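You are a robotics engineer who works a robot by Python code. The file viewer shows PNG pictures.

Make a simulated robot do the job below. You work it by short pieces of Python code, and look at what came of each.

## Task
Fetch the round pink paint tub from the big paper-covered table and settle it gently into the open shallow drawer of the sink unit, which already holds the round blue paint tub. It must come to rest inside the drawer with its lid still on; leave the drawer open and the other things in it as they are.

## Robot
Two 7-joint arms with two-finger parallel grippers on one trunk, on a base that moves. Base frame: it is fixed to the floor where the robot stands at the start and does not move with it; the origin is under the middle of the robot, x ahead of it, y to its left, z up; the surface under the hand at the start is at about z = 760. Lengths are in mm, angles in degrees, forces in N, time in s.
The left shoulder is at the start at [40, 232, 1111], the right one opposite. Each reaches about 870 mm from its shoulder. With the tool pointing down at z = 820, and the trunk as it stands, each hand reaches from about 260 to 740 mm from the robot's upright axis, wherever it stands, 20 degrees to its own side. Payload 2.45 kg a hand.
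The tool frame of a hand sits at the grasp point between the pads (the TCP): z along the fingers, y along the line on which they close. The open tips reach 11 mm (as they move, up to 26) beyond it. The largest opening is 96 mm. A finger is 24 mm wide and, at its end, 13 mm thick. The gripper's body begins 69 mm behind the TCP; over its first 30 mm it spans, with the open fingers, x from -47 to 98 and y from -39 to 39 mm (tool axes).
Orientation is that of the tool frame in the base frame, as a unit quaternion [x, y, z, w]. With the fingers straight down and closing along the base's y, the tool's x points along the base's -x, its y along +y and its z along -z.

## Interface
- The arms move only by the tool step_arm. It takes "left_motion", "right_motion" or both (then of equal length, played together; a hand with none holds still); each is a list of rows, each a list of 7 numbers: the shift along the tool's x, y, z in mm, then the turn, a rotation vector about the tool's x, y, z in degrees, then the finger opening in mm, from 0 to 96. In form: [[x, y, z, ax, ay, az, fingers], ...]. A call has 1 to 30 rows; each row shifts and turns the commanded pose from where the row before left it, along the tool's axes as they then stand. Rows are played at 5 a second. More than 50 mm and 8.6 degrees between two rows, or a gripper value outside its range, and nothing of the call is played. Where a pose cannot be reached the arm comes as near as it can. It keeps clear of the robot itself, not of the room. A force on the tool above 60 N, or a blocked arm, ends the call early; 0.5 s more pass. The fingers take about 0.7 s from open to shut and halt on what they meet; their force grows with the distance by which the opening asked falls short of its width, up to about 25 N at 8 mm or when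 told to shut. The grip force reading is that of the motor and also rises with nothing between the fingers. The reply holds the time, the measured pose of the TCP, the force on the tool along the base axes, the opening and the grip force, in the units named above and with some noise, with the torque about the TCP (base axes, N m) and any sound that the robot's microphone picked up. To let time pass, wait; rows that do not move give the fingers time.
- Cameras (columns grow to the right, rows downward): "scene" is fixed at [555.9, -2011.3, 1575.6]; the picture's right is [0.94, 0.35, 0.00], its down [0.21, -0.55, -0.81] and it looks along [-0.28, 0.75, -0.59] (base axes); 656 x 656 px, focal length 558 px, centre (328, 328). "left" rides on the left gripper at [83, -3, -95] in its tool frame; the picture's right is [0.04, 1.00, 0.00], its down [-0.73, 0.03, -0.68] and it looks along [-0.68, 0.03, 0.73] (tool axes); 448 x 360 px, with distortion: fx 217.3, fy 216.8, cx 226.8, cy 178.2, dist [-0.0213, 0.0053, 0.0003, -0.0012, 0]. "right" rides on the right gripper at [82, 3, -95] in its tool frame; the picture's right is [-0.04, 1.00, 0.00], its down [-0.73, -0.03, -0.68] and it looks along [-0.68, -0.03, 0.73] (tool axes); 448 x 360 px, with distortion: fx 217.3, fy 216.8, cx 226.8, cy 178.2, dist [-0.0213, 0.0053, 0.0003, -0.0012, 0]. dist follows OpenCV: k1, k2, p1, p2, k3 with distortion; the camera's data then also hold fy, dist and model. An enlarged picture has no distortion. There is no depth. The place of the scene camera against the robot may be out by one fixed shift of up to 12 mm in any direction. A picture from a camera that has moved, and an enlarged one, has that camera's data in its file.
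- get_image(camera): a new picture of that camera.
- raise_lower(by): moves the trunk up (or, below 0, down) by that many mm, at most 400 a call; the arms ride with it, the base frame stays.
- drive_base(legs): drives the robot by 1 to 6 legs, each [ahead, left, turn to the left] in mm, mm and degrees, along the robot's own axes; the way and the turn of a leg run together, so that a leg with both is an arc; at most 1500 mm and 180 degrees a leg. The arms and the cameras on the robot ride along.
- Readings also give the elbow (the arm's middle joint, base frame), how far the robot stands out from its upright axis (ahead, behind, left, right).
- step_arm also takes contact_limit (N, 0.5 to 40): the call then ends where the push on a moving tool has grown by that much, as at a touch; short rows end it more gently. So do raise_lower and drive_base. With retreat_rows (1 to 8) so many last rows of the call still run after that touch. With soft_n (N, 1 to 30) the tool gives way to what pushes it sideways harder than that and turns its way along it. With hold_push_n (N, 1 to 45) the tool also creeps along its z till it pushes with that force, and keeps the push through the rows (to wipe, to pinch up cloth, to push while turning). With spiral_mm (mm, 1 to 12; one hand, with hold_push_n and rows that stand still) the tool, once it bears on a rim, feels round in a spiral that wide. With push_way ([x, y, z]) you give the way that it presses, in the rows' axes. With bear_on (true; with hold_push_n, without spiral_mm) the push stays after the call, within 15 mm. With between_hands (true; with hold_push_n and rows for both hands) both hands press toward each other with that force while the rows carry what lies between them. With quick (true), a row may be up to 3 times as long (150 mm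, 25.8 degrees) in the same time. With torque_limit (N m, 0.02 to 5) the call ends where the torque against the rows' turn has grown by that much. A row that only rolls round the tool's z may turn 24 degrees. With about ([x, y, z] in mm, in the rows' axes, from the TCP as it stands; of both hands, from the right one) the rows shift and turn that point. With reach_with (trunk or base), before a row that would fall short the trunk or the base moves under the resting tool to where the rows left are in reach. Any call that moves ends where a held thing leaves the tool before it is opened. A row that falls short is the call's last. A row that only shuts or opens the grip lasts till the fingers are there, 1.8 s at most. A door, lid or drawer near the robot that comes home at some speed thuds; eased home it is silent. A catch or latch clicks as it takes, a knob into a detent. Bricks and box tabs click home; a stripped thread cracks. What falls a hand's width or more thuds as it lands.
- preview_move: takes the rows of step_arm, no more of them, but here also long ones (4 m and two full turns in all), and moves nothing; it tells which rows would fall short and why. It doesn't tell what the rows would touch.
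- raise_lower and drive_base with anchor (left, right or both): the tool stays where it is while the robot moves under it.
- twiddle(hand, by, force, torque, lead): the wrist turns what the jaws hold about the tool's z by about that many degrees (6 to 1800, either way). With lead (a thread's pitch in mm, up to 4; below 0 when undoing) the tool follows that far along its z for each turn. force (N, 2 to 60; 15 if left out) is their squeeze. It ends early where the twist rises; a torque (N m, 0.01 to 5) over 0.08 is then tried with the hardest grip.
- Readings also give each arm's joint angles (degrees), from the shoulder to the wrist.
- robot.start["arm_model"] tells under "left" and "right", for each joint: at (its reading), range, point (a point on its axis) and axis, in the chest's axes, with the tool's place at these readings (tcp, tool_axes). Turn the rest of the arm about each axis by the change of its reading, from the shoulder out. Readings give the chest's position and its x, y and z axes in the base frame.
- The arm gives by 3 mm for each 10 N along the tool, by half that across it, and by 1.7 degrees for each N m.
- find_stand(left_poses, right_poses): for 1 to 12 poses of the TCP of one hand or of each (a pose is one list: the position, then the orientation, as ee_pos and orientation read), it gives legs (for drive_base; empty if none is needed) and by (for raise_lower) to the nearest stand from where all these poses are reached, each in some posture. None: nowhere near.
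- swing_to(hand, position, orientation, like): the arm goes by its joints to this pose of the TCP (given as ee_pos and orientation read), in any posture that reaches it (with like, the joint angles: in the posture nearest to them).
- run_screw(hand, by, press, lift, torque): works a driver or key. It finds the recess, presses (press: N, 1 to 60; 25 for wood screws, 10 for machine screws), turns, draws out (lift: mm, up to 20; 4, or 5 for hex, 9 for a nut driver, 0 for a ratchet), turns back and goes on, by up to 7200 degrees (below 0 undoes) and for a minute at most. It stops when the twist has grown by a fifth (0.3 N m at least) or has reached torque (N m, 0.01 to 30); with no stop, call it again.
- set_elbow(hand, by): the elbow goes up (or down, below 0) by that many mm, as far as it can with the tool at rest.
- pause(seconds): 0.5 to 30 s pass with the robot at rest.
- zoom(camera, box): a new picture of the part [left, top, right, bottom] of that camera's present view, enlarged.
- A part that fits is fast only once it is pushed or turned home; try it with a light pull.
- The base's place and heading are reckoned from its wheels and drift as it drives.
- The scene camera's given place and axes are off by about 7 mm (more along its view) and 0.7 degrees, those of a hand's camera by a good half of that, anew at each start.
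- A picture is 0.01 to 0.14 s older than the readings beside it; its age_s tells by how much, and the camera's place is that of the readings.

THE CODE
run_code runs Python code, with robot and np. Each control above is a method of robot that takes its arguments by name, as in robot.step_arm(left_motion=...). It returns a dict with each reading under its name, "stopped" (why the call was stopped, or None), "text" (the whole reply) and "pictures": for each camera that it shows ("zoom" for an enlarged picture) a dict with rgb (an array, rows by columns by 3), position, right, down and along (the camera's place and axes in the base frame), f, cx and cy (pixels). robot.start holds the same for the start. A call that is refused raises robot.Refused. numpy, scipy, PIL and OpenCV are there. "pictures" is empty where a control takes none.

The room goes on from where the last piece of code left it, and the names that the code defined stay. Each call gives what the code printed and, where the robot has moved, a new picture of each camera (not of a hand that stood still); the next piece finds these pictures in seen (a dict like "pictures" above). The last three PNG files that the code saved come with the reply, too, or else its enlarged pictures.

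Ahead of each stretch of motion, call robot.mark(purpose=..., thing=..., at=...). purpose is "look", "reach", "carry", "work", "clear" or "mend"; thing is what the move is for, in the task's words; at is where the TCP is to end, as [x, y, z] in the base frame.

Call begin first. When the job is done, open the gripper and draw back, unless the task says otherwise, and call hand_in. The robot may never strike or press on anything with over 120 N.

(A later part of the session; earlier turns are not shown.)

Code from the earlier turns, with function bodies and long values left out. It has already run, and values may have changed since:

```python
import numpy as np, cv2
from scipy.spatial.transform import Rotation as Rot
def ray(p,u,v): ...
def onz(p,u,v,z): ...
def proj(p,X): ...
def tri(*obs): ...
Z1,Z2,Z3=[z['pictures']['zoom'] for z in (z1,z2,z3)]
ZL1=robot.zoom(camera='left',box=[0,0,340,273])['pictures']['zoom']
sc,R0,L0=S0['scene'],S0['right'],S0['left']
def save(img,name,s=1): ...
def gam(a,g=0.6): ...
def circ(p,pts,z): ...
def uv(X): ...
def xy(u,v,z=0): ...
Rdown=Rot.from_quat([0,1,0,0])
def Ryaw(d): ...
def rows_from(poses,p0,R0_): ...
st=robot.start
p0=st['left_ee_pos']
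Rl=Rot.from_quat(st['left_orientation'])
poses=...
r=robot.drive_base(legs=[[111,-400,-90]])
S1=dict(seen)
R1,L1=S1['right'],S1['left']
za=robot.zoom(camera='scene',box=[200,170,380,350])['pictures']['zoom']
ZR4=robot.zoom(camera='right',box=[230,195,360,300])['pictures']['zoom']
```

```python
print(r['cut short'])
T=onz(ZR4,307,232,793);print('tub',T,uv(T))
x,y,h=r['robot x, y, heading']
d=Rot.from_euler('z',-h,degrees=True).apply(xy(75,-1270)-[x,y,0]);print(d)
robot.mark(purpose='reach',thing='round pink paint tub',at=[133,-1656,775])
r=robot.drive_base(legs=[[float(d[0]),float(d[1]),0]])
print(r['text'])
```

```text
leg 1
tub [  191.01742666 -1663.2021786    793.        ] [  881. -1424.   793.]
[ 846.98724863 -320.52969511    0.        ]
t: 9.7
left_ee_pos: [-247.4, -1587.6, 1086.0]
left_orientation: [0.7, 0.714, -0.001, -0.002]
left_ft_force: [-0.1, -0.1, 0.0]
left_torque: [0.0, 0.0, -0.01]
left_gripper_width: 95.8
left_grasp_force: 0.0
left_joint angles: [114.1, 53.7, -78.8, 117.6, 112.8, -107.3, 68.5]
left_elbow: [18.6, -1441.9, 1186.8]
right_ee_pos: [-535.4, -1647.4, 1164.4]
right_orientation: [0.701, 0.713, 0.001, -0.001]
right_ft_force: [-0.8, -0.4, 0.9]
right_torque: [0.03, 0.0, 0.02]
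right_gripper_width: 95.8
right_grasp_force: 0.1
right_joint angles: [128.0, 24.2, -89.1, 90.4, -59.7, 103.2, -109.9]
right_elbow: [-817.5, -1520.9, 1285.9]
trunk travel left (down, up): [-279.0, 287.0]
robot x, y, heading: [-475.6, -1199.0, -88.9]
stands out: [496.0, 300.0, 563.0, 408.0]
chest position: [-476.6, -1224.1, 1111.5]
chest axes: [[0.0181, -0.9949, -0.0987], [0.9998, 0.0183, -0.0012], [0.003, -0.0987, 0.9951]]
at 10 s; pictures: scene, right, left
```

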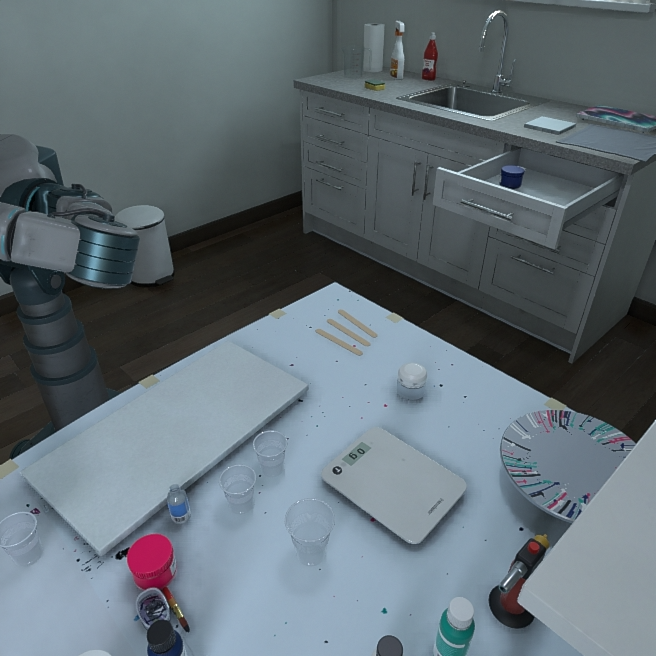

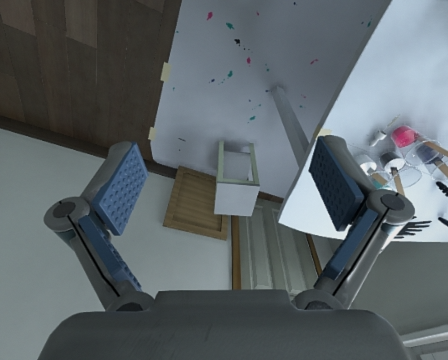

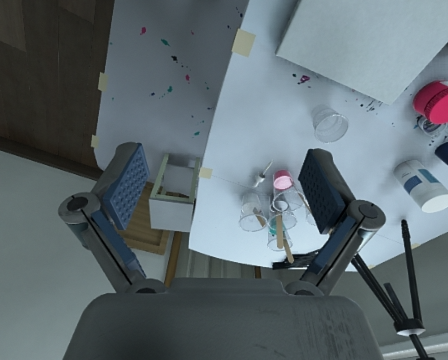

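```python
S2=dict(seen);R2,L2=S2['right'],S2['left']
ZL4=robot.zoom(camera='left',box=[290,40,448,167])['pictures']['zoom']
print('pink cup',tri((R2,404,136),(L2,283,180)))
print('canvas corner',onz(L2,276,55,770),onz(sc,22,474,770),onz(L2,390,105,770),onz(sc,100,548,770))
print('tub',onz(L2,440,106,795))
print('tripod foot',onz(L2,404,221,742),uv(onz(L2,404,221,742)))
for z in (900,1000,1100): print('hub',onz(L2,410,325,z))
print('white bottle',onz(L2,410,172,742),onz(L2,440,203,830))
save(gam(L2['rgb'],.8),'b.png',2.5);save(ZL4['rgb'],'c.png',2)
```

```text
pink cup (array([  -93.2, -1863.1,   790.6]), [0.1, 0.1])
canvas corner [ -164.05171052 -1595.00034795   770.        ] [ -189.73180301 -1592.34333552   770.        ] [   80.14441584 -1667.39420055   770.        ] [   38.23807701 -1663.00357262   770.        ]
tub [  155.52867438 -1652.90360776   795.        ]
tripod foot [  384.20493888 -2070.49035291   742.        ] [ 1229. -1710.   742.]
hub [  711.42097315 -2680.81066089   900.        ]
hub [  369.3026458  -2263.42947365  1000.        ]
hub [   27.18431846 -1846.04828641  1100.        ]
white bottle [  264.21469093 -1856.45156066   742.        ] [  302.14235044 -1880.09296291   830.        ]
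at 10 s; pictures: b.png, c.png
```

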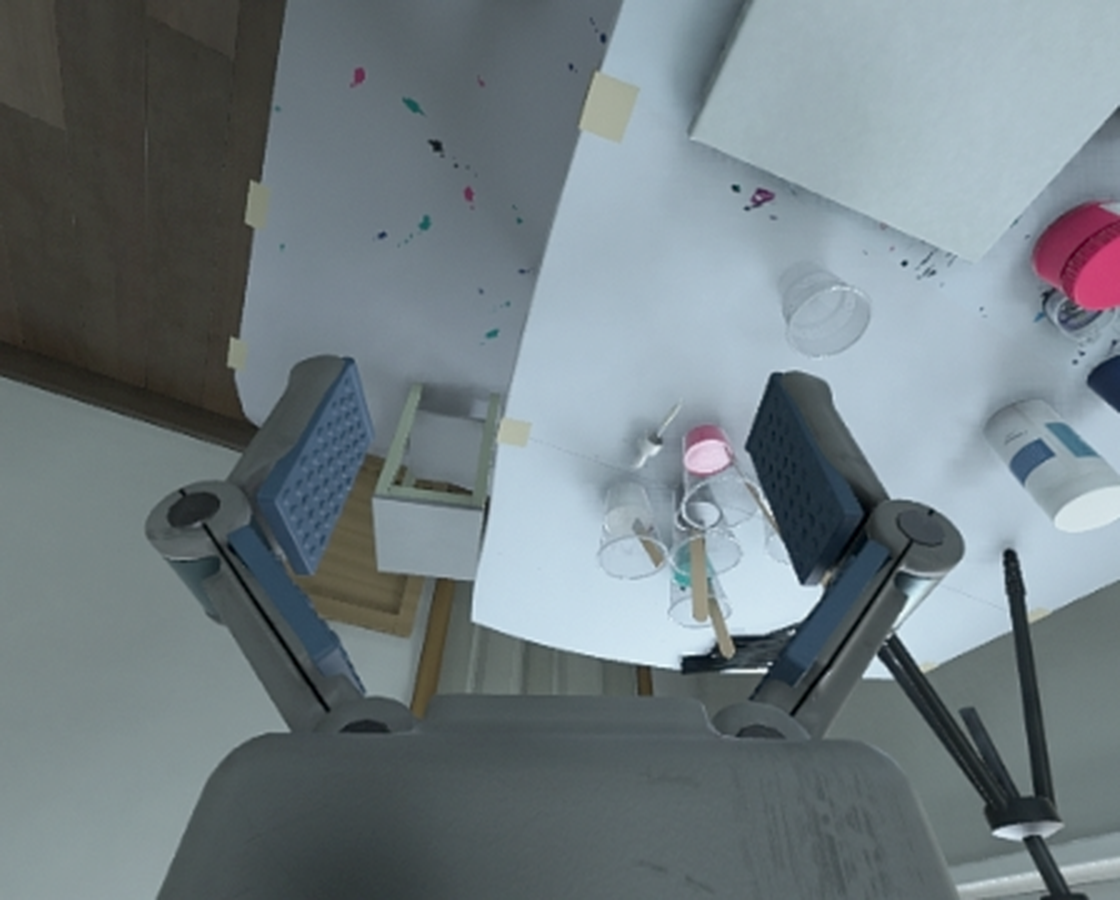

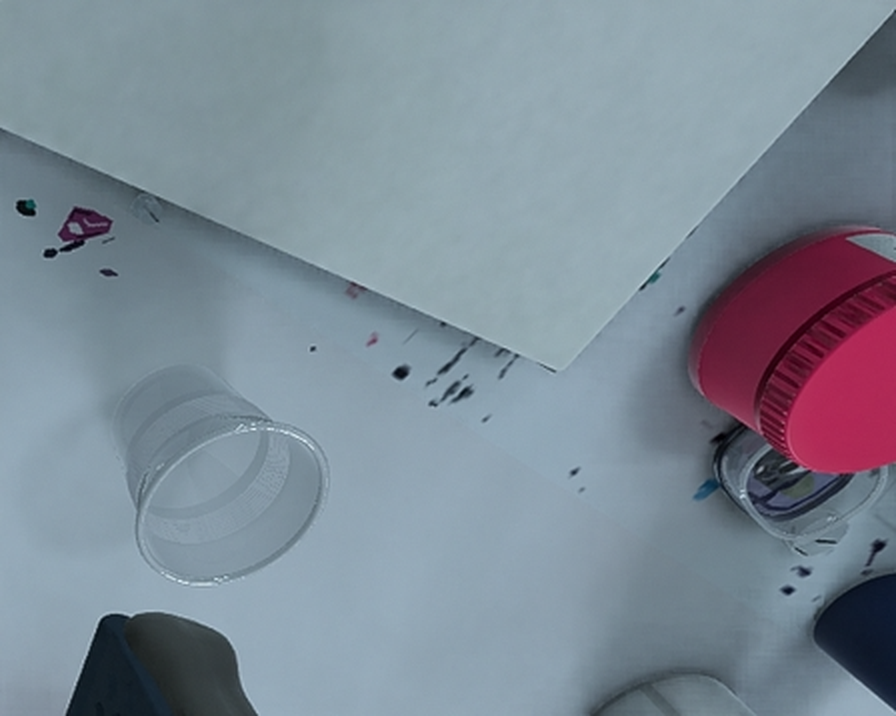

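```python
from scipy.spatial.transform import Slerp
from math import comb
def cur(r): return np.array(r['left_ee_pos'],float),Rot.from_quat(r['left_orientation'])
def path(p0,Ra,ctrl,Rb,g,step=38,astep=6.5,nmin=3):
    P=np.array([p0]+[np.array(c,float) for c in ctrl]);k=len(P)-1
    t=np.linspace(0,1,400);B=sum(comb(k,i)*(t**i*(1-t)**(k-i))[:,None]*P[i] for i in range(k+1))
    s=np.r_[0,np.cumsum(np.linalg.norm(np.diff(B,axis=0),axis=1))];L=s[-1]
    A=np.degrees((Ra.inv()*Rb).magnitude())
    n=nmin
    while True:
        w=np.minimum(1,np.minimum(np.arange(1,n+1),np.arange(n,0,-1))/3.);w/=w.sum()
        if w.max()*L<=step and w.max()*A<=astep: break
        n+=1
    f=np.clip(np.cumsum(w),0,1);sl=Slerp([0,1],Rot.concatenate([Ra,Rb]))
    return rows_from([(np.array([np.interp(x*L,s,B[:,j]) for j in range(3)]),sl(x),g) for x in f],p0,Ra)
p,Rl=cur(r)
Rg=Ryaw(-33)
rows=path(p,Rl,[[120,-1645,1030],[163,-1652,880]],Rg,96)
pv=robot.preview_move(left_motion=rows)['text'];print(len(rows),pv)
if 'every row' in pv:
    robot.mark(purpose='reach',thing='round pink paint tub',at=[163,-1652,775])
    r=robot.step_arm(left_motion=rows);print(r['text'])
```

```text
15 every row is in reach
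t: 14.1
left_ee_pos: [162.9, -1652.5, 881.7]
left_orientation: [0.283, 0.959, 0.0, 0.0]
left_ft_force: [-0.6, 0.4, 0.2]
left_torque: [-0.01, 0.02, 0.01]
left_gripper_width: 95.8
left_grasp_force: 0.1
left_joint angles: [94.3, 76.3, -91.6, 68.9, 90.6, -87.2, 48.6]
left_elbow: [86.1, -1339.8, 1107.5]
right_ee_pos: [-535.6, -1647.0, 1164.6]
right_orientation: [0.701, 0.713, 0.001, -0.001]
right_ft_force: [-0.5, -0.5, 0.6]
right_torque: [-0.01, -0.02, 0.04]
right_gripper_width: 95.8
right_grasp_force: 0.1
right_joint angles: [127.9, 24.5, -89.1, 90.6, -59.7, 103.2, -110.0]
right_elbow: [-823.2, -1517.6, 1286.0]
left joints allow a turn about the tool's z of: [220.0, -120.0]
trunk travel left (down, up): [-279.0, 287.0]
robot x, y, heading: [-475.7, -1198.9, -88.9]
stands out: [525.0, 300.0, 681.0, 408.0]
chest position: [-475.1, -1223.5, 1110.9]
chest axes: [[0.018, -0.995, -0.0982], [0.9998, 0.0183, -0.0028], [0.0046, -0.0981, 0.9952]]
at 14 s; pictures: scene, left
```

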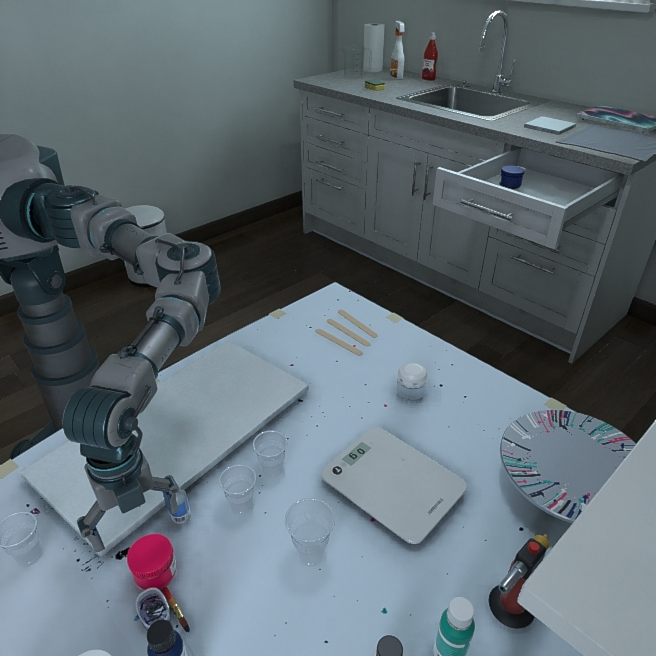

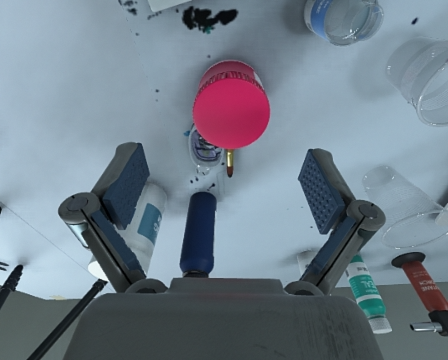

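```python
S3=dict(seen);L3=S3['left']
ZL5=robot.zoom(camera='left',box=[150,50,312,180])['pictures']['zoom']
Z6=robot.zoom(camera='scene',box=[55,440,225,610])['pictures']['zoom']
save(ZL5['rgb'],'a.png',2);save(gam(Z6['rgb'],.8),'b.png',1.5);save(gam(L3['rgb'],.8),'c.png',2.5)
```

```text
at 14 s; pictures: a.png, b.png, c.png
```

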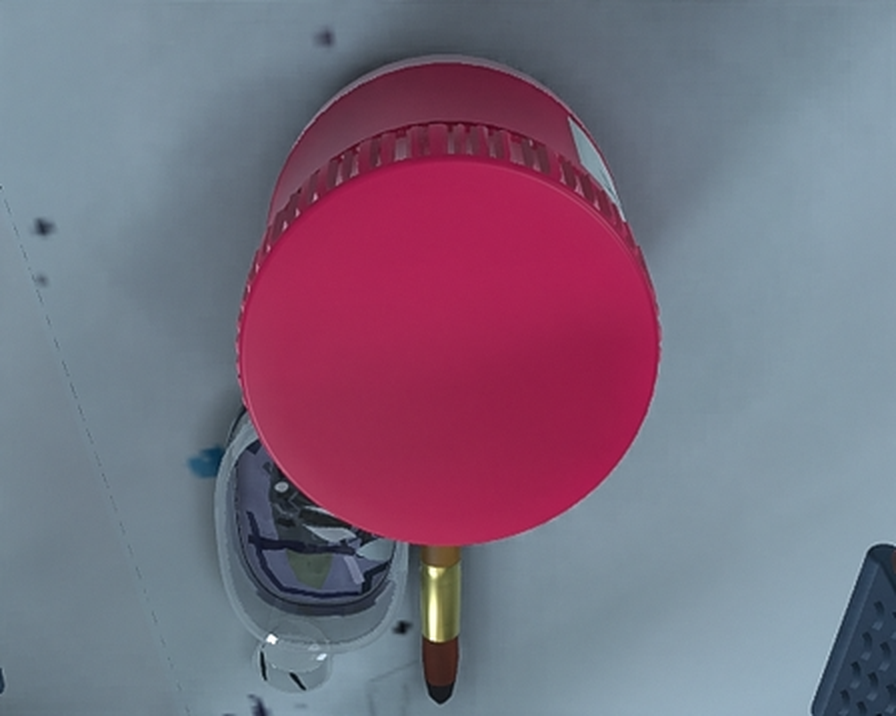

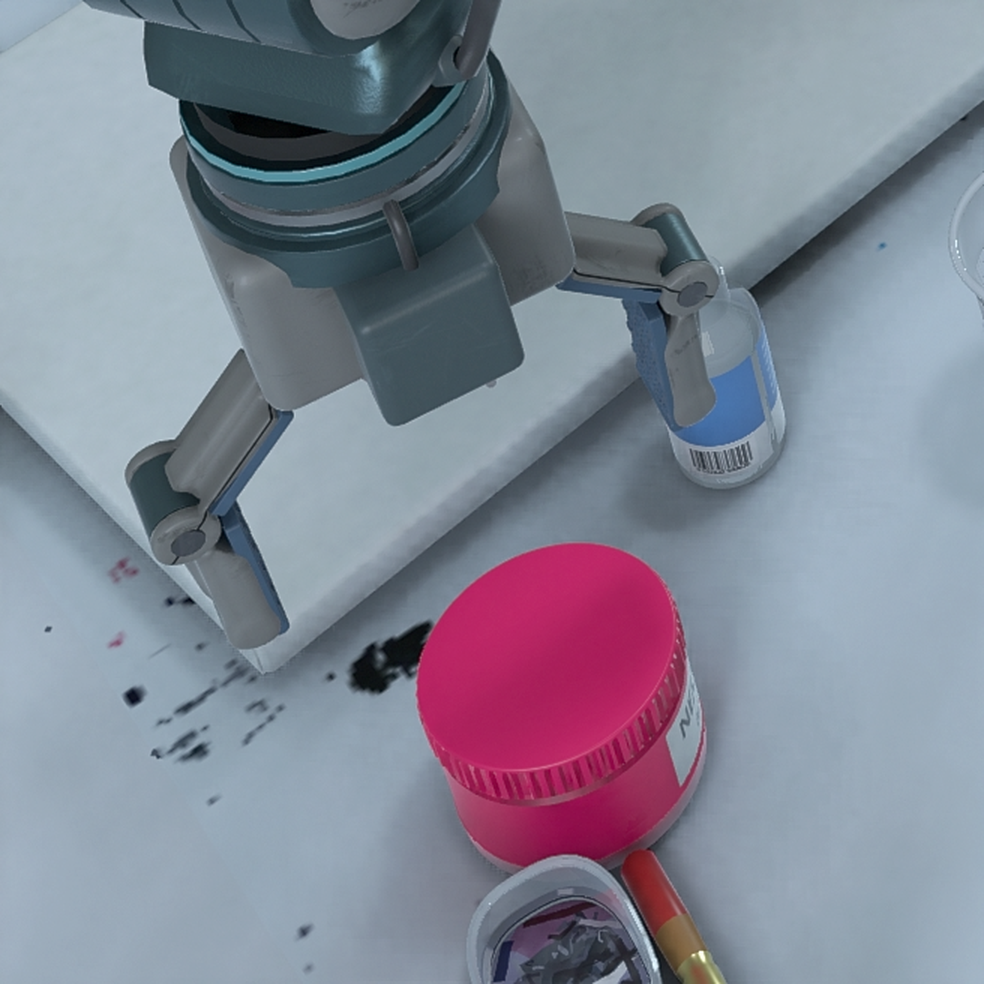

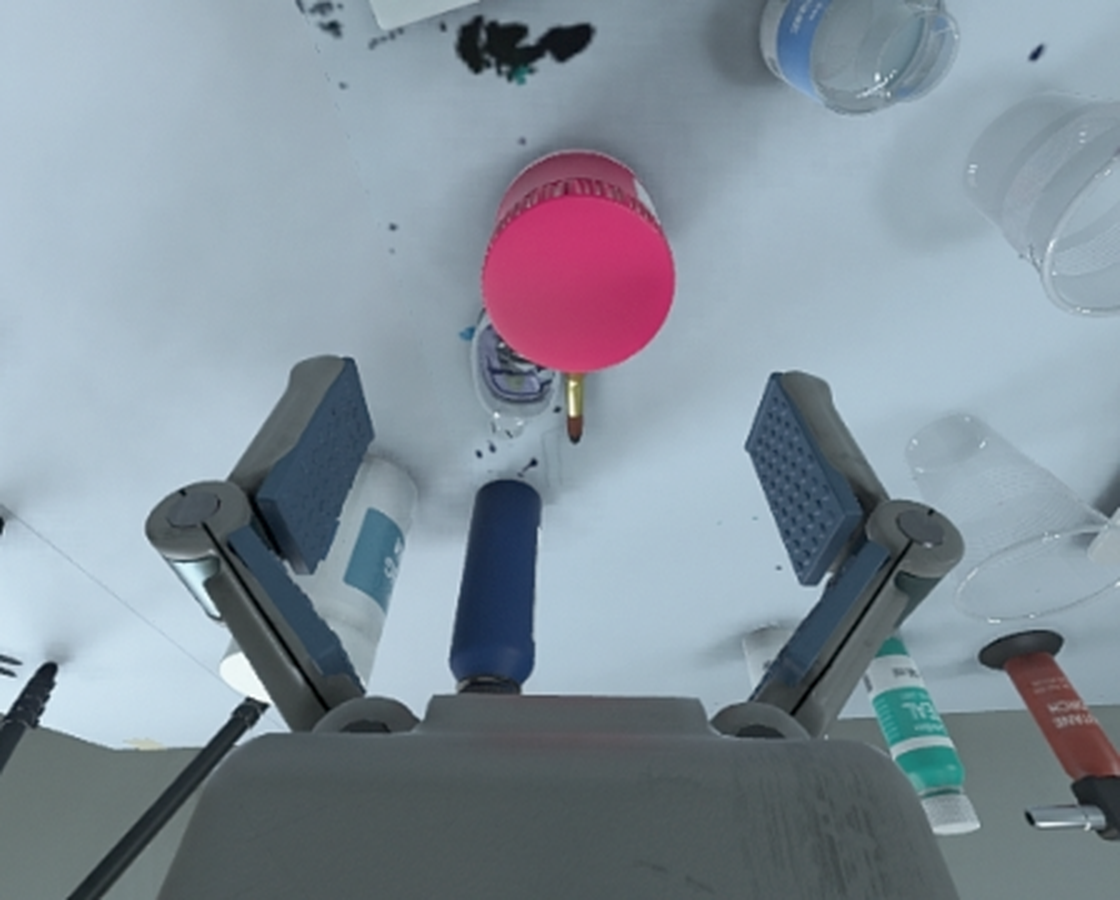

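```python
l5=np.array([(450,156),(540,177),(610,230),(650,295),(657,360),(630,450),(560,517),(450,546),(350,522),(280,466),(244,380),(252,290),(295,220),(370,170)])/2
b5=np.array([(450,54),(510,66),(560,97),(595,140),(390,65),(340,95),(300,137)])/2
l4=np.array([(896,307),(850,335),(810,375),(790,415),(797,452),(840,473),(880,470)])/2
b4=np.array([(850,226),(800,238),(750,268),(710,310),(688,360),(697,393)])/2
for z in (785,790,795,800,805): print(z,circ(ZL5,l5,z),circ(ZL4,l4,z))
for z in (730,735,740,745,750): print('b',z,circ(ZL5,b5,z),circ(ZL4,b4,z))
print('spot',tri((ZL5,42/2,227/2),(ZL4,574/2,472/2)),tri((ZL5,205/2,463/2),(ZL4,705/2,490/2)))
print('vial',onz(L3,800/2.5,35/2.5,742),'pot',onz(ZL5,155,260,775),'blue bottle',onz(L3,508/2.5,500/2.5,742))
```

```text
785 (array([  179.9, -1658.3]), np.float64(73.4), 0.29) (array([  190.1, -1658.4]), np.float64(70.2), 0.69)
790 (array([  177.6, -1657. ]), np.float64(71.5), 0.28) (array([  184.5, -1656.5]), np.float64(69.3), 0.68)
795 (array([  175.4, -1655.8]), np.float64(69.6), 0.27) (array([  179. , -1654.6]), np.float64(68.4), 0.67)
800 (array([  173.1, -1654.6]), np.float64(67.7), 0.27) (array([  173.4, -1652.7]), np.float64(67.5), 0.66)
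805 (array([  170.8, -1653.4]), np.float64(65.8), 0.26) (array([  167.8, -1650.7]), np.float64(66.6), 0.65)
b 730 (array([  178.6, -1657.3]), np.float64(71.7), 0.13) (array([  189.2, -1659.3]), np.float64(69.1), 0.16)
b 735 (array([  176.8, -1656.4]), np.float64(70.3), 0.13) (array([  184.4, -1657.6]), np.float64(68.4), 0.16)
b 740 (array([  175.1, -1655.5]), np.float64(68.8), 0.13) (array([  179.5, -1655.9]), np.float64(67.6), 0.15)
b 745 (array([  173.4, -1654.6]), np.float64(67.4), 0.12) (array([  174.6, -1654.2]), np.float64(66.8), 0.15)
b 750 (array([  171.6, -1653.6]), np.float64(65.9), 0.12) (array([  169.7, -1652.5]), np.float64(66.1), 0.15)
spot (array([  130.2, -1719.3,   745.1]), [1.4, 1.4]) (array([  188.5, -1724.5,   744.6]), [1.6, 1.6])
vial [  152.85378935 -1552.0403285    742.        ] pot [  197.80737098 -1701.14657577   775.        ] blue bottle [  302.97096091 -1781.35852654   742.        ]
at 14 s; pictures: none, as the robot has not moved
```

```python
p,Rl=cur(r)
for a,b in [(345,359),(374,437),(258,495),(305,573)]:
    o,d=ray(L3,a/2.5,b/2.5);o=Rl.inv().apply(o-p);d=Rl.inv().apply(d);print((o+d*(-48-o[1])/d[1]).round(1))
for a,b in [(778,374),(746,447),(862,512),(808,584)]:
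    o,d=ray(L3,a/2.5,b/2.5);o=Rl.inv().apply(o-p);d=Rl.inv().apply(d);print((o+d*(48-o[1])/d[1]).round(1))
G=np.array([173,-1654.5,771])
rows=path(np.array([163,-1652,880.]),Rg,[[173,-1654.5,850],G],Rg,96,step=22)
robot.mark(purpose='reach',thing='round pink paint tub',at=G.tolist())
r=robot.step_arm(left_motion=rows);print(r['text'])
Z7=robot.zoom(camera='scene',box=[70,470,240,640])['pictures']['zoom']
```

```text
[ 15.8 -48.   -1.2]
[ -9.6 -48.    2.5]
[ 19.  -48.  -42.4]
[ -3.7 -48.  -40.9]
[10. 48.  7.]
[-16.   48.    9.8]
[ 13.9  48.  -38.3]
[-10.7  48.  -36.3]
t: 15.9
left_ee_pos: [173.0, -1654.7, 773.1]
left_orientation: [0.283, 0.959, 0.001, -0.001]
left_ft_force: [-0.7, -0.1, 0.1]
left_torque: [-0.01, 0.01, -0.02]
left_gripper_width: 95.8
left_grasp_force: 0.1
left_joint angles: [83.1, 71.5, -96.7, 60.1, 95.9, -72.0, 44.0]
left_elbow: [70.9, -1362.9, 1080.1]
right_ee_pos: [-535.5, -1647.0, 1164.6]
right_orientation: [0.701, 0.713, 0.001, -0.001]
right_ft_force: [-0.3, 0.3, 0.6]
right_torque: [0.01, -0.02, 0.01]
right_gripper_width: 95.8
right_grasp_force: 0.1
right_joint angles: [127.9, 24.5, -89.1, 90.7, -59.8, 103.1, -110.0]
right_elbow: [-823.2, -1517.6, 1286.0]
left joints allow a turn about the tool's z of: [210.0, -130.0]
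trunk travel left (down, up): [-279.0, 287.0]
robot x, y, heading: [-475.7, -1198.9, -88.8]
stands out: [528.0, 300.0, 691.0, 408.0]
chest position: [-475.0, -1223.5, 1111.3]
chest axes: [[0.018, -0.995, -0.0979], [0.9998, 0.0183, -0.0029], [0.0047, -0.0978, 0.9952]]
at 16 s; pictures: scene, left, 028_zoom.png
```

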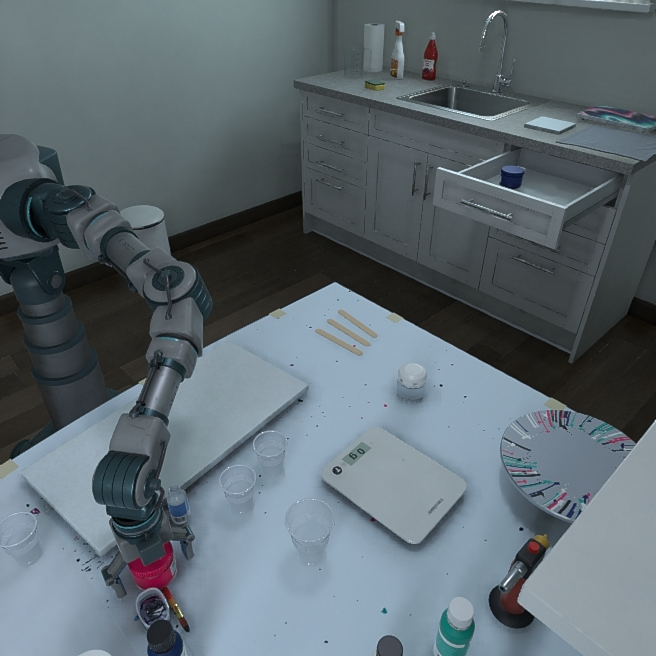

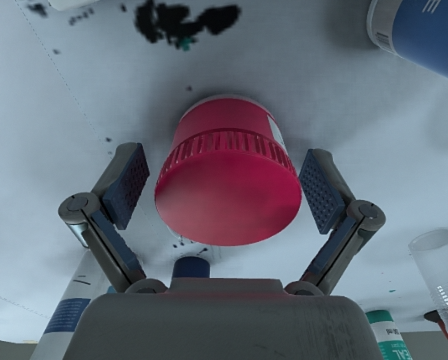

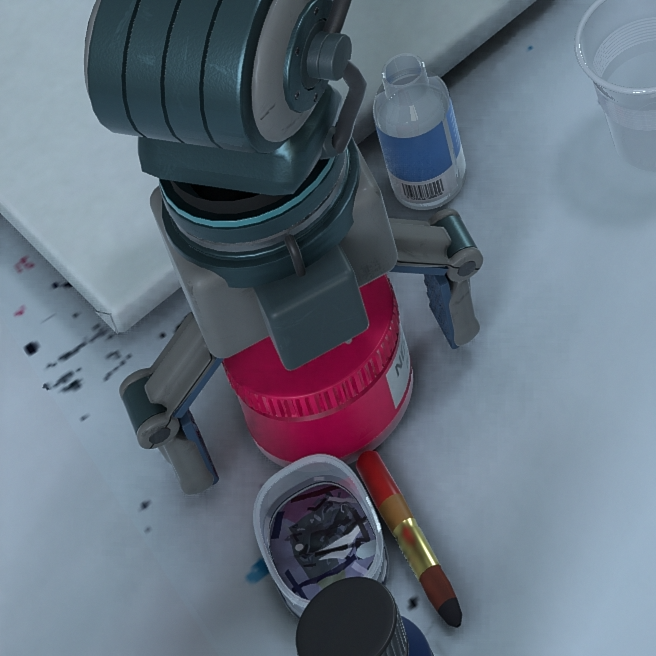

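```python
L4=seen['left']
print(circ(L4,[(155,195),(170,230),(228,246),(285,229),(302,195),(280,163),(228,152),(180,165)],800))
robot.mark(purpose='reach',thing='round pink paint tub',at=G.tolist())
r=robot.step_arm(left_motion=[[0,0,0,0,0,0,80],[0,0,0,0,0,0,56]]);print(r['text'])
Z8=robot.zoom(camera='scene',box=[90,505,215,630])['pictures']['zoom']
```

```text
(array([  175.4, -1655.1]), np.float64(70.7), 0.65)
t: 16.8
left_ee_pos: [171.6, -1653.7, 774.7]
left_orientation: [0.282, 0.959, 0.002, -0.002]
left_ft_force: [-0.9, 0.5, 1.5]
left_mean force: [0.14, 0.09, 0.78]
left_torque: [0.1, -0.04, 0.02]
left_gripper_width: 63.4
left_grasp_force: 18.7
left_joint angles: [83.3, 71.3, -96.7, 60.0, 95.8, -72.4, 44.0]
left_elbow: [73.0, -1364.4, 1078.7]
right_ee_pos: [-535.8, -1646.9, 1164.6]
right_orientation: [0.701, 0.713, 0.001, -0.001]
right_ft_force: [0.1, 1.2, 0.0]
right_mean force: [0.14, -0.24, -0.02]
right_torque: [0.0, -0.01, -0.01]
right_gripper_width: 95.8
right_grasp_force: 0.1
right_joint angles: [127.9, 24.5, -89.1, 90.7, -59.8, 103.1, -110.0]
right_elbow: [-823.2, -1517.6, 1286.0]
left joints allow a turn about the tool's z of: [210.0, -130.0]
trunk travel left (down, up): [-279.0, 287.0]
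robot x, y, heading: [-475.7, -1198.9, -88.8]
stands out: [514.0, 300.0, 691.0, 409.0]
chest position: [-475.4, -1223.4, 1111.3]
chest axes: [[0.018, -0.9951, -0.0977], [0.9998, 0.0183, -0.0025], [0.0043, -0.0976, 0.9952]]
at 17 s; pictures: scene, left, 031_zoom.png
```

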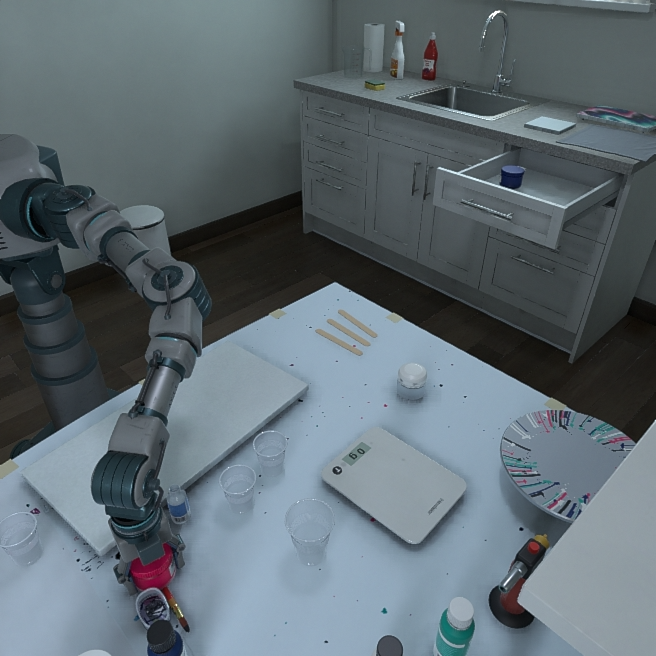

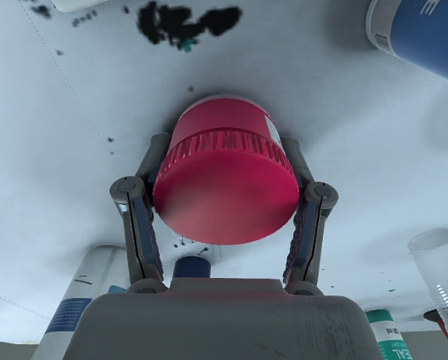

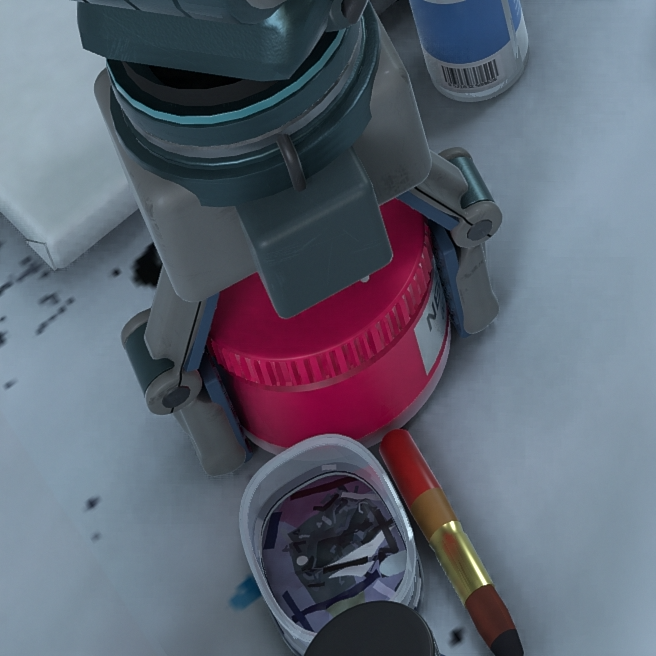

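```python
L5=seen['left'];pg,Rgm=cur(r)
rows=path(G,Rg,[G+[-4,2,90]],Rg,54,step=20)
robot.mark(purpose='carry',thing='round pink paint tub',at=[627,136,792])
r=robot.step_arm(left_motion=rows);print(r['text'])
Z9=robot.zoom(camera='scene',box=[50,460,230,640])['pictures']['zoom']
```

```text
t: 18.5
left_ee_pos: [168.9, -1650.7, 862.3]
left_orientation: [0.283, 0.959, -0.002, 0.001]
left_ft_force: [0.1, -0.4, -0.3]
left_torque: [-0.03, -0.02, 0.03]
left_gripper_width: 63.4
left_grasp_force: 25.0
left_joint angles: [91.6, 76.0, -91.7, 67.5, 91.1, -84.4, 47.5]
left_elbow: [80.0, -1339.5, 1104.7]
right_ee_pos: [-535.5, -1647.2, 1164.5]
right_orientation: [0.701, 0.713, 0.001, -0.001]
right_ft_force: [0.3, -0.4, -0.2]
right_torque: [-0.01, 0.01, 0.0]
right_gripper_width: 95.8
right_grasp_force: 0.0
right_joint angles: [127.9, 24.6, -89.1, 90.7, -59.8, 103.1, -110.0]
right_elbow: [-823.2, -1517.6, 1286.0]
left joints allow a turn about the tool's z of: [210.0, -120.0]
trunk travel left (down, up): [-279.0, 287.0]
robot x, y, heading: [-475.7, -1198.9, -88.8]
stands out: [511.0, 300.0, 686.0, 408.0]
chest position: [-474.9, -1223.6, 1111.3]
chest axes: [[0.018, -0.995, -0.098], [0.9998, 0.0183, -0.003], [0.0048, -0.0979, 0.9952]]
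at 19 s; pictures: scene, left, 034_zoom.png
```

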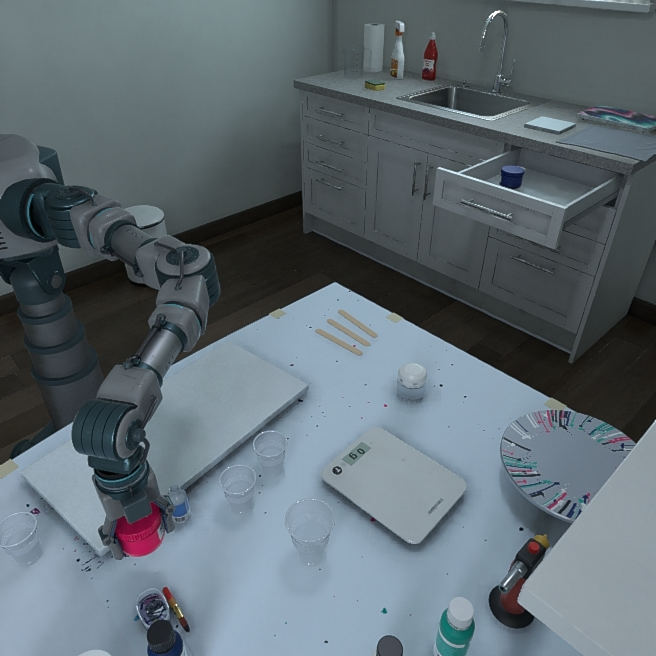

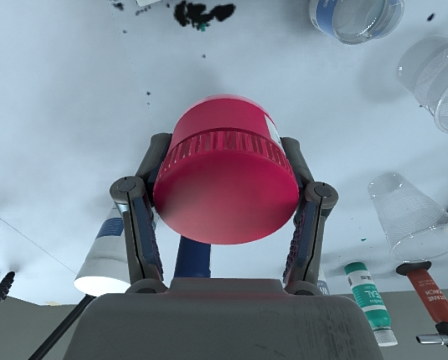

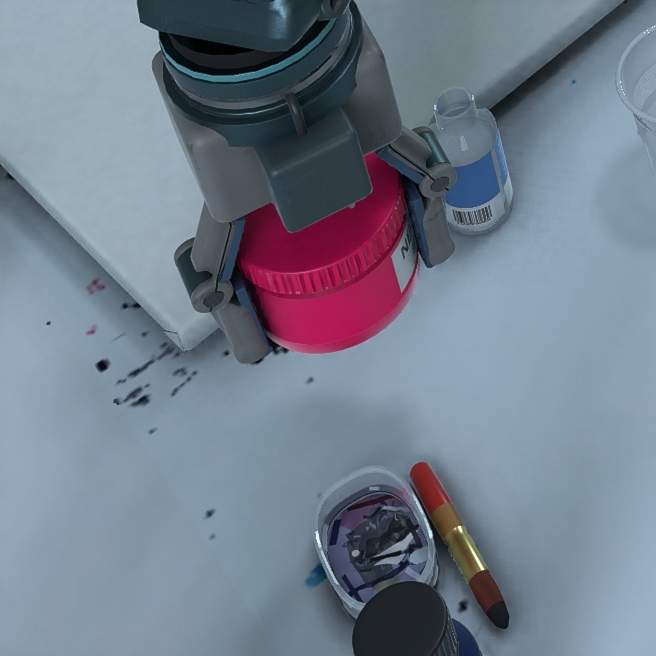

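```python
x,y,h=r['robot x, y, heading'];Rz=lambda a:Rot.from_euler('z',a,degrees=True)
C=np.array([x,y,0])+Rz(h).apply([430,470,1010]);Rc=Ryaw(h+95)
p,Rl=cur(r)
rows=path(G+[-4,2,90],Rg,[[150,-1648,985],C],Rc,54,step=34)
pv=robot.preview_move(left_motion=rows)['text'];print(len(rows),pv)
assert 'every row' in pv
robot.mark(purpose='carry',thing='round pink paint tub',at=[627,136,792])
r=robot.step_arm(left_motion=rows);print(r['text'])
assert r['stopped'] is None and r['left_gripper_width']>60
A=xy(-10,-450);B=xy(0,-60);turn=54
d1=Rz(-h).apply(A-[x,y,0])
d2=Rz(-h-turn/2).apply(B-A)/np.sinc(turn/360)
print(d1,d2)
r=robot.drive_base(legs=[[float(d1[0]),float(d1[1]),0],[float(d2[0]),float(d2[1]),turn]]);print(r['text'])
```

```text
10 every row is in reach
t: 21.0
left_ee_pos: [2.9, -1617.6, 1011.8]
left_orientation: [-0.056, 0.998, 0.002, -0.002]
left_ft_force: [0.0, -0.3, -1.2]
left_torque: [-0.03, 0.02, 0.03]
left_gripper_width: 63.4
left_grasp_force: 24.4
left_joint angles: [106.4, 79.1, -83.9, 101.6, 95.6, -105.9, 118.7]
left_elbow: [87.7, -1318.2, 1132.9]
right_ee_pos: [-535.4, -1647.0, 1164.5]
right_orientation: [0.701, 0.713, 0.001, -0.001]
right_ft_force: [-0.2, 0.7, -0.1]
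right_torque: [0.02, -0.02, -0.03]
right_gripper_width: 95.8
right_grasp_force: 0.1
right_joint angles: [128.0, 24.4, -89.1, 90.5, -59.7, 103.2, -110.0]
right_elbow: [-821.0, -1517.3, 1287.3]
left joints allow a turn about the tool's z of: [290.0, -50.0]
trunk travel left (down, up): [-279.0, 287.0]
robot x, y, heading: [-475.7, -1198.9, -88.8]
stands out: [496.0, 300.0, 631.0, 408.0]
chest position: [-475.5, -1223.5, 1110.6]
chest axes: [[0.018, -0.995, -0.0985], [0.9998, 0.0184, -0.0025], [0.0043, -0.0984, 0.9951]]
[-790.05081196  291.66059009    0.        ] [-233.02890596  331.18310698    0.        ]
t: 28.5
left_ee_pos: [596.9, 93.4, 1011.2]
left_orientation: [-0.495, 0.869, 0.002, -0.001]
left_ft_force: [0.1, -0.3, -1.6]
left_torque: [-0.03, -0.03, -0.01]
left_gripper_width: 63.4
left_grasp_force: 24.4
left_joint angles: [106.3, 79.0, -83.9, 101.6, 95.4, -105.9, 118.7]
left_elbow: [412.0, 342.7, 1133.2]
right_ee_pos: [298.9, -355.3, 1165.3]
right_orientation: [0.307, 0.952, -0.001, -0.001]
right_ft_force: [-0.1, 1.0, 0.4]
right_torque: [0.0, 0.03, -0.02]
right_gripper_width: 95.8
right_grasp_force: 0.0
right_joint angles: [128.0, 24.3, -89.1, 90.5, -59.7, 103.2, -110.0]
right_elbow: [26.7, -504.0, 1283.5]
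trunk travel left (down, up): [-279.0, 287.0]
robot x, y, heading: [-29.4, -41.1, -35.8]
stands out: [496.0, 309.0, 631.0, 407.0]
chest position: [-4.9, -52.2, 1111.4]
chest axes: [[0.8069, -0.5824, -0.0987], [0.585, 0.811, -0.0028], [0.0817, -0.0554, 0.9951]]
at 28 s; pictures: scene, right, left
```

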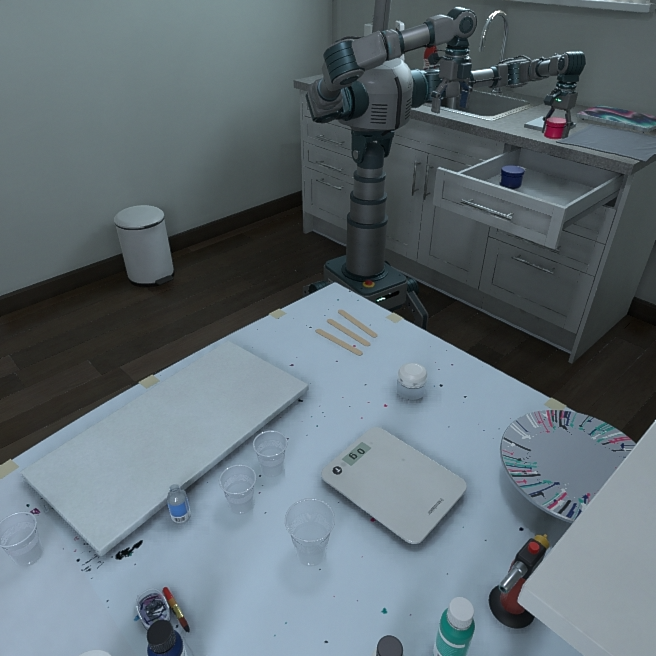

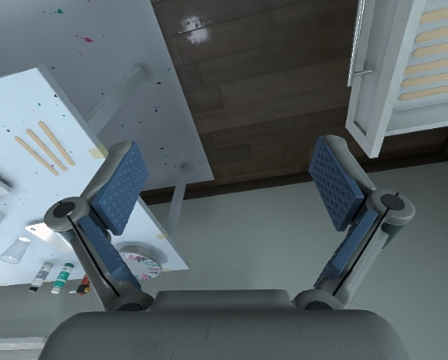

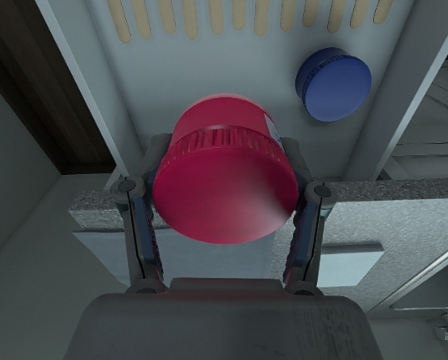

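```python
S6=dict(seen);L6=S6['left']
print('tcp',uv(r['left_ee_pos']))
print('sticks',[uv(onz(L6,*q,762)) for q in [(127,43),(146,39),(171,33),(192,39),(217,35),(238,29),(260,36),(286,30),(309,27),(333,31),(355,27),(378,24)]])
print('counter',[uv(onz(L6,*q,900)) for q in [(68,210),(110,208),(345,202),(446,198)]])
print('side far',[uv(onz(L6,*q,762)) for q in [(95,35),(140,140)]],'near',[uv(onz(L6,*q,762)) for q in [(405,25),(345,172)]])
ZL6=robot.zoom(camera='left',box=[270,30,400,135])['pictures']['zoom']
save(gam(L6['rgb'],.7),'a.png',2.5);save(gam(ZL6['rgb'],.7),'b.png',2)
```

```text
tcp [ 500.  339. 1011.]
sticks [array([636., 314., 762.]), array([609., 311., 762.]), array([573., 306., 762.]), array([546., 315., 762.]), array([512., 312., 762.]), array([484., 307., 762.]), array([454., 316., 762.]), array([420., 311., 762.]), array([390., 309., 762.]), array([356., 315., 762.]), array([328., 312., 762.]), array([299., 310., 762.])]
counter [array([748., 500., 900.]), array([683., 499., 900.]), array([337., 505., 900.]), array([191., 505., 900.])]
side far [array([676., 303., 762.]), array([669., 470., 762.])] near [array([262., 312., 762.]), array([261., 572., 762.])]
at 28 s; pictures: a.png, b.png
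```

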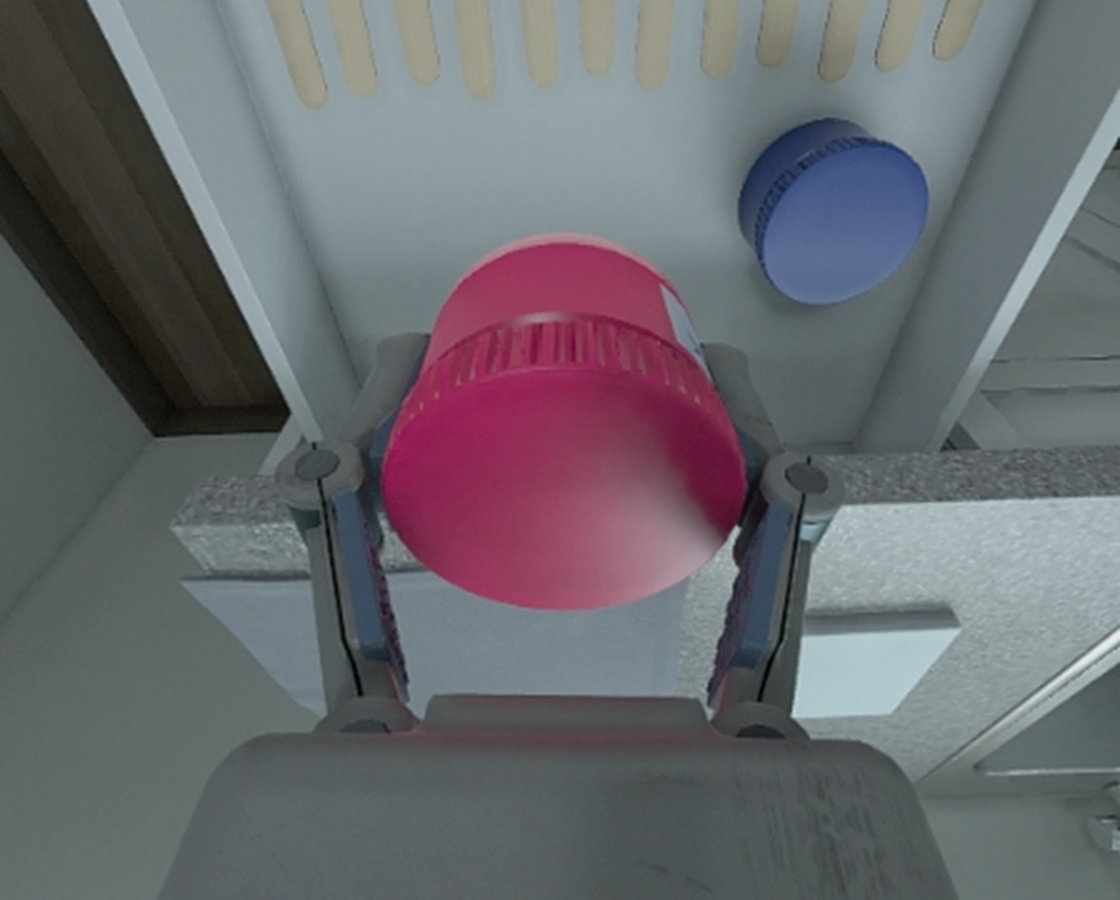

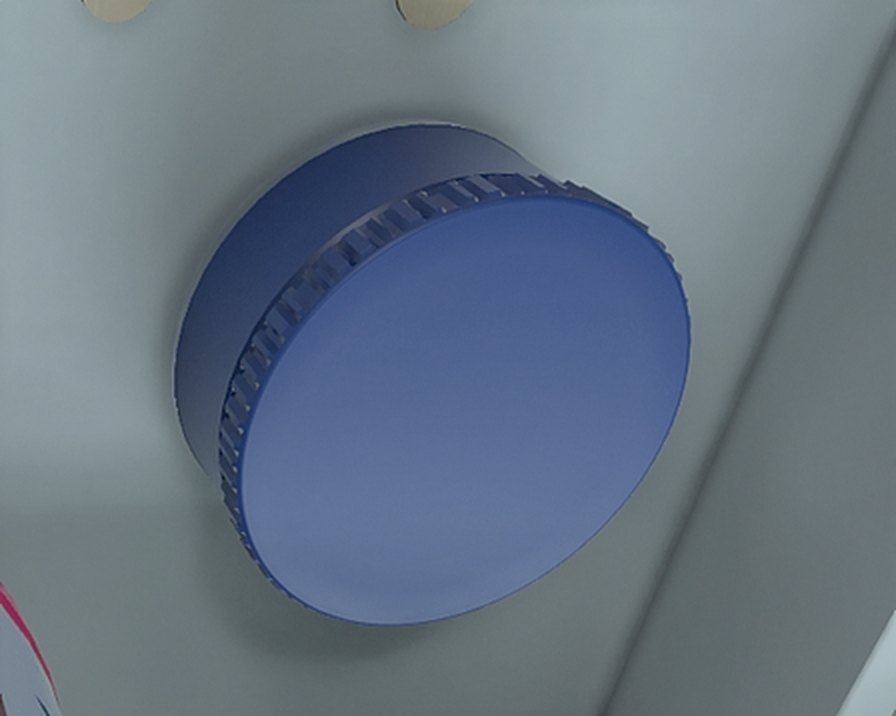

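```python
p,Rl=cur(r)
Rp=Ryaw(59.4);P1=xy(512,386,818)
rows=path(p-[0,0,1],Rl,[xy(512,386,940),P1],Rp,54,step=28)
pv=robot.preview_move(left_motion=rows)['text'];print(len(rows),pv)
assert 'every row' in pv
robot.mark(purpose='carry',thing='round pink paint tub',at=xy(512,386,792).tolist())
r=robot.step_arm(left_motion=rows);print(r['text'])
Z10=robot.zoom(camera='scene',box=[470,90,620,240])['pictures']['zoom']
```

```text
10 every row is in reach
t: 30.9
left_ee_pos: [627.0, 131.1, 817.2]
left_orientation: [-0.495, 0.869, 0.001, 0.0]
left_ft_force: [0.4, 0.6, -0.7]
left_torque: [0.02, -0.04, 0.0]
left_gripper_width: 63.4
left_grasp_force: 24.3
left_joint angles: [85.3, 81.5, -91.9, 95.8, 87.1, -78.2, 109.9]
left_elbow: [398.9, 350.9, 1094.3]
right_ee_pos: [297.6, -355.6, 1164.9]
right_orientation: [0.308, 0.951, 0.0, -0.002]
right_ft_force: [0.8, 0.3, -0.2]
right_torque: [-0.01, -0.01, -0.02]
right_gripper_width: 95.8
right_grasp_force: 0.1
right_joint angles: [128.0, 24.5, -89.1, 90.6, -59.7, 103.2, -110.0]
right_elbow: [24.0, -504.4, 1289.7]
left joints allow a turn about the tool's z of: [280.0, -60.0]
trunk travel left (down, up): [-279.0, 287.0]
robot x, y, heading: [-29.6, -41.4, -35.8]
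stands out: [496.0, 309.0, 630.0, 408.0]
chest position: [-5.3, -52.5, 1111.4]
chest axes: [[0.8068, -0.5825, -0.0985], [0.5851, 0.8109, -0.0027], [0.0815, -0.0554, 0.9951]]
at 31 s; pictures: scene, left, 043_zoom.png
```

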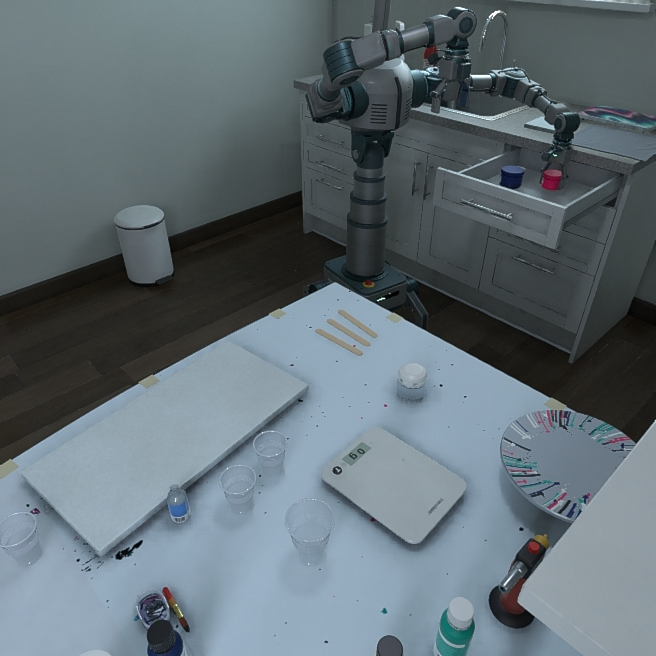

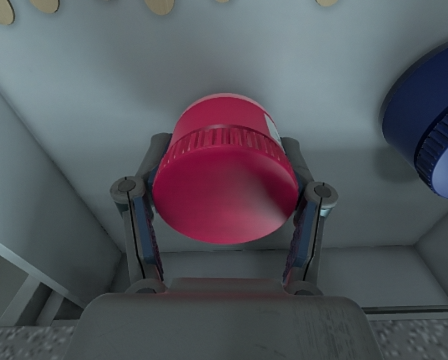

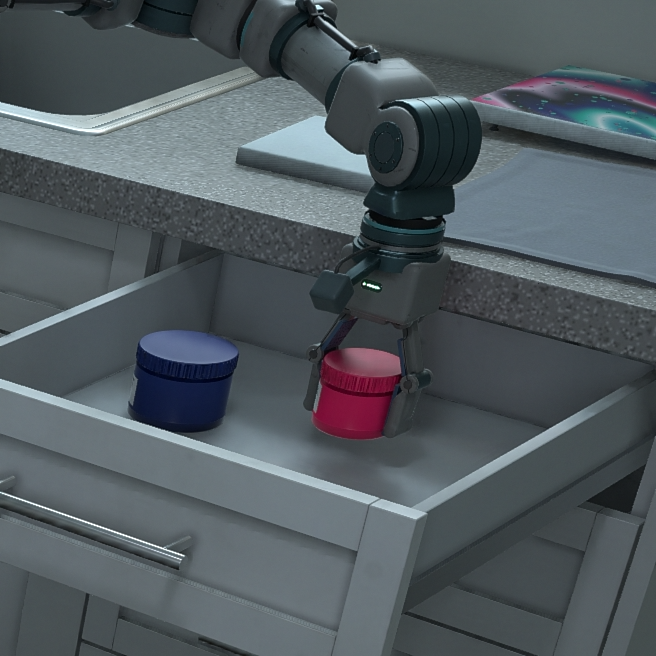

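```python
L7=seen['left']
fl=[tri((L6,481/2.5,99/2.5),(L7,163,15)),tri((L6,364/2.5,96/2.5),(L7,51,13)),tri((L6,651/2.5,90/2.5),(L7,325,6))]
print(fl)
robot.mark(purpose='carry',thing='round pink paint tub',at=xy(512,386,791).tolist())
rows=[[0,0,4,0,0,0,54]]*4+[[0,0,2,0,0,0,54]]*2+[[0,0,1.3,0,0,0,54]]*12
r=robot.step_arm(left_motion=rows,contact_limit=3);print(r['text'])
Z11=robot.zoom(camera='scene',box=[490,125,600,235])['pictures']['zoom']
```

```text
[(array([628.1,  53.1, 758.5]), [0.9, 0.9]), (array([684.7,  21.2, 756.8]), [0.6, 0.6]), (array([544.8,  92.5, 761.6]), [0.6, 0.6])]
t: 35.3
left_ee_pos: [627.7, 131.0, 785.3]
left_orientation: [-0.495, 0.869, 0.002, -0.001]
left_ft_force: [0.1, 0.5, 0.2]
left_torque: [-0.01, 0.05, -0.02]
left_gripper_width: 63.4
left_grasp_force: 24.6
left_joint angles: [86.5, 80.0, -98.6, 93.8, 87.1, -72.7, 109.6]
left_elbow: [404.8, 344.4, 1088.8]
right_ee_pos: [297.4, -355.8, 1164.8]
right_orientation: [0.308, 0.951, 0.0, -0.002]
right_ft_force: [0.6, 0.1, 0.5]
right_torque: [-0.04, -0.02, 0.02]
right_gripper_width: 95.8
right_grasp_force: 0.0
right_joint angles: [128.1, 24.4, -89.0, 90.4, -59.7, 103.3, -110.0]
right_elbow: [27.0, -503.5, 1287.3]
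left joints allow a turn about the tool's z of: [280.0, -60.0]
trunk travel left (down, up): [-278.0, 288.0]
robot x, y, heading: [-29.7, -41.4, -35.8]
stands out: [496.0, 309.0, 628.0, 408.0]
chest position: [-5.4, -52.1, 1109.9]
chest axes: [[0.8068, -0.5825, -0.0993], [0.5851, 0.8109, -0.0024], [0.0819, -0.0561, 0.9951]]
stopped in row 18 (left hand): the force on the tool changed by as much as was asked; the commanded pose now lies on the row's line, as far along as the tool got
at 35 s; pictures: scene, left, 046_zoom.png
```

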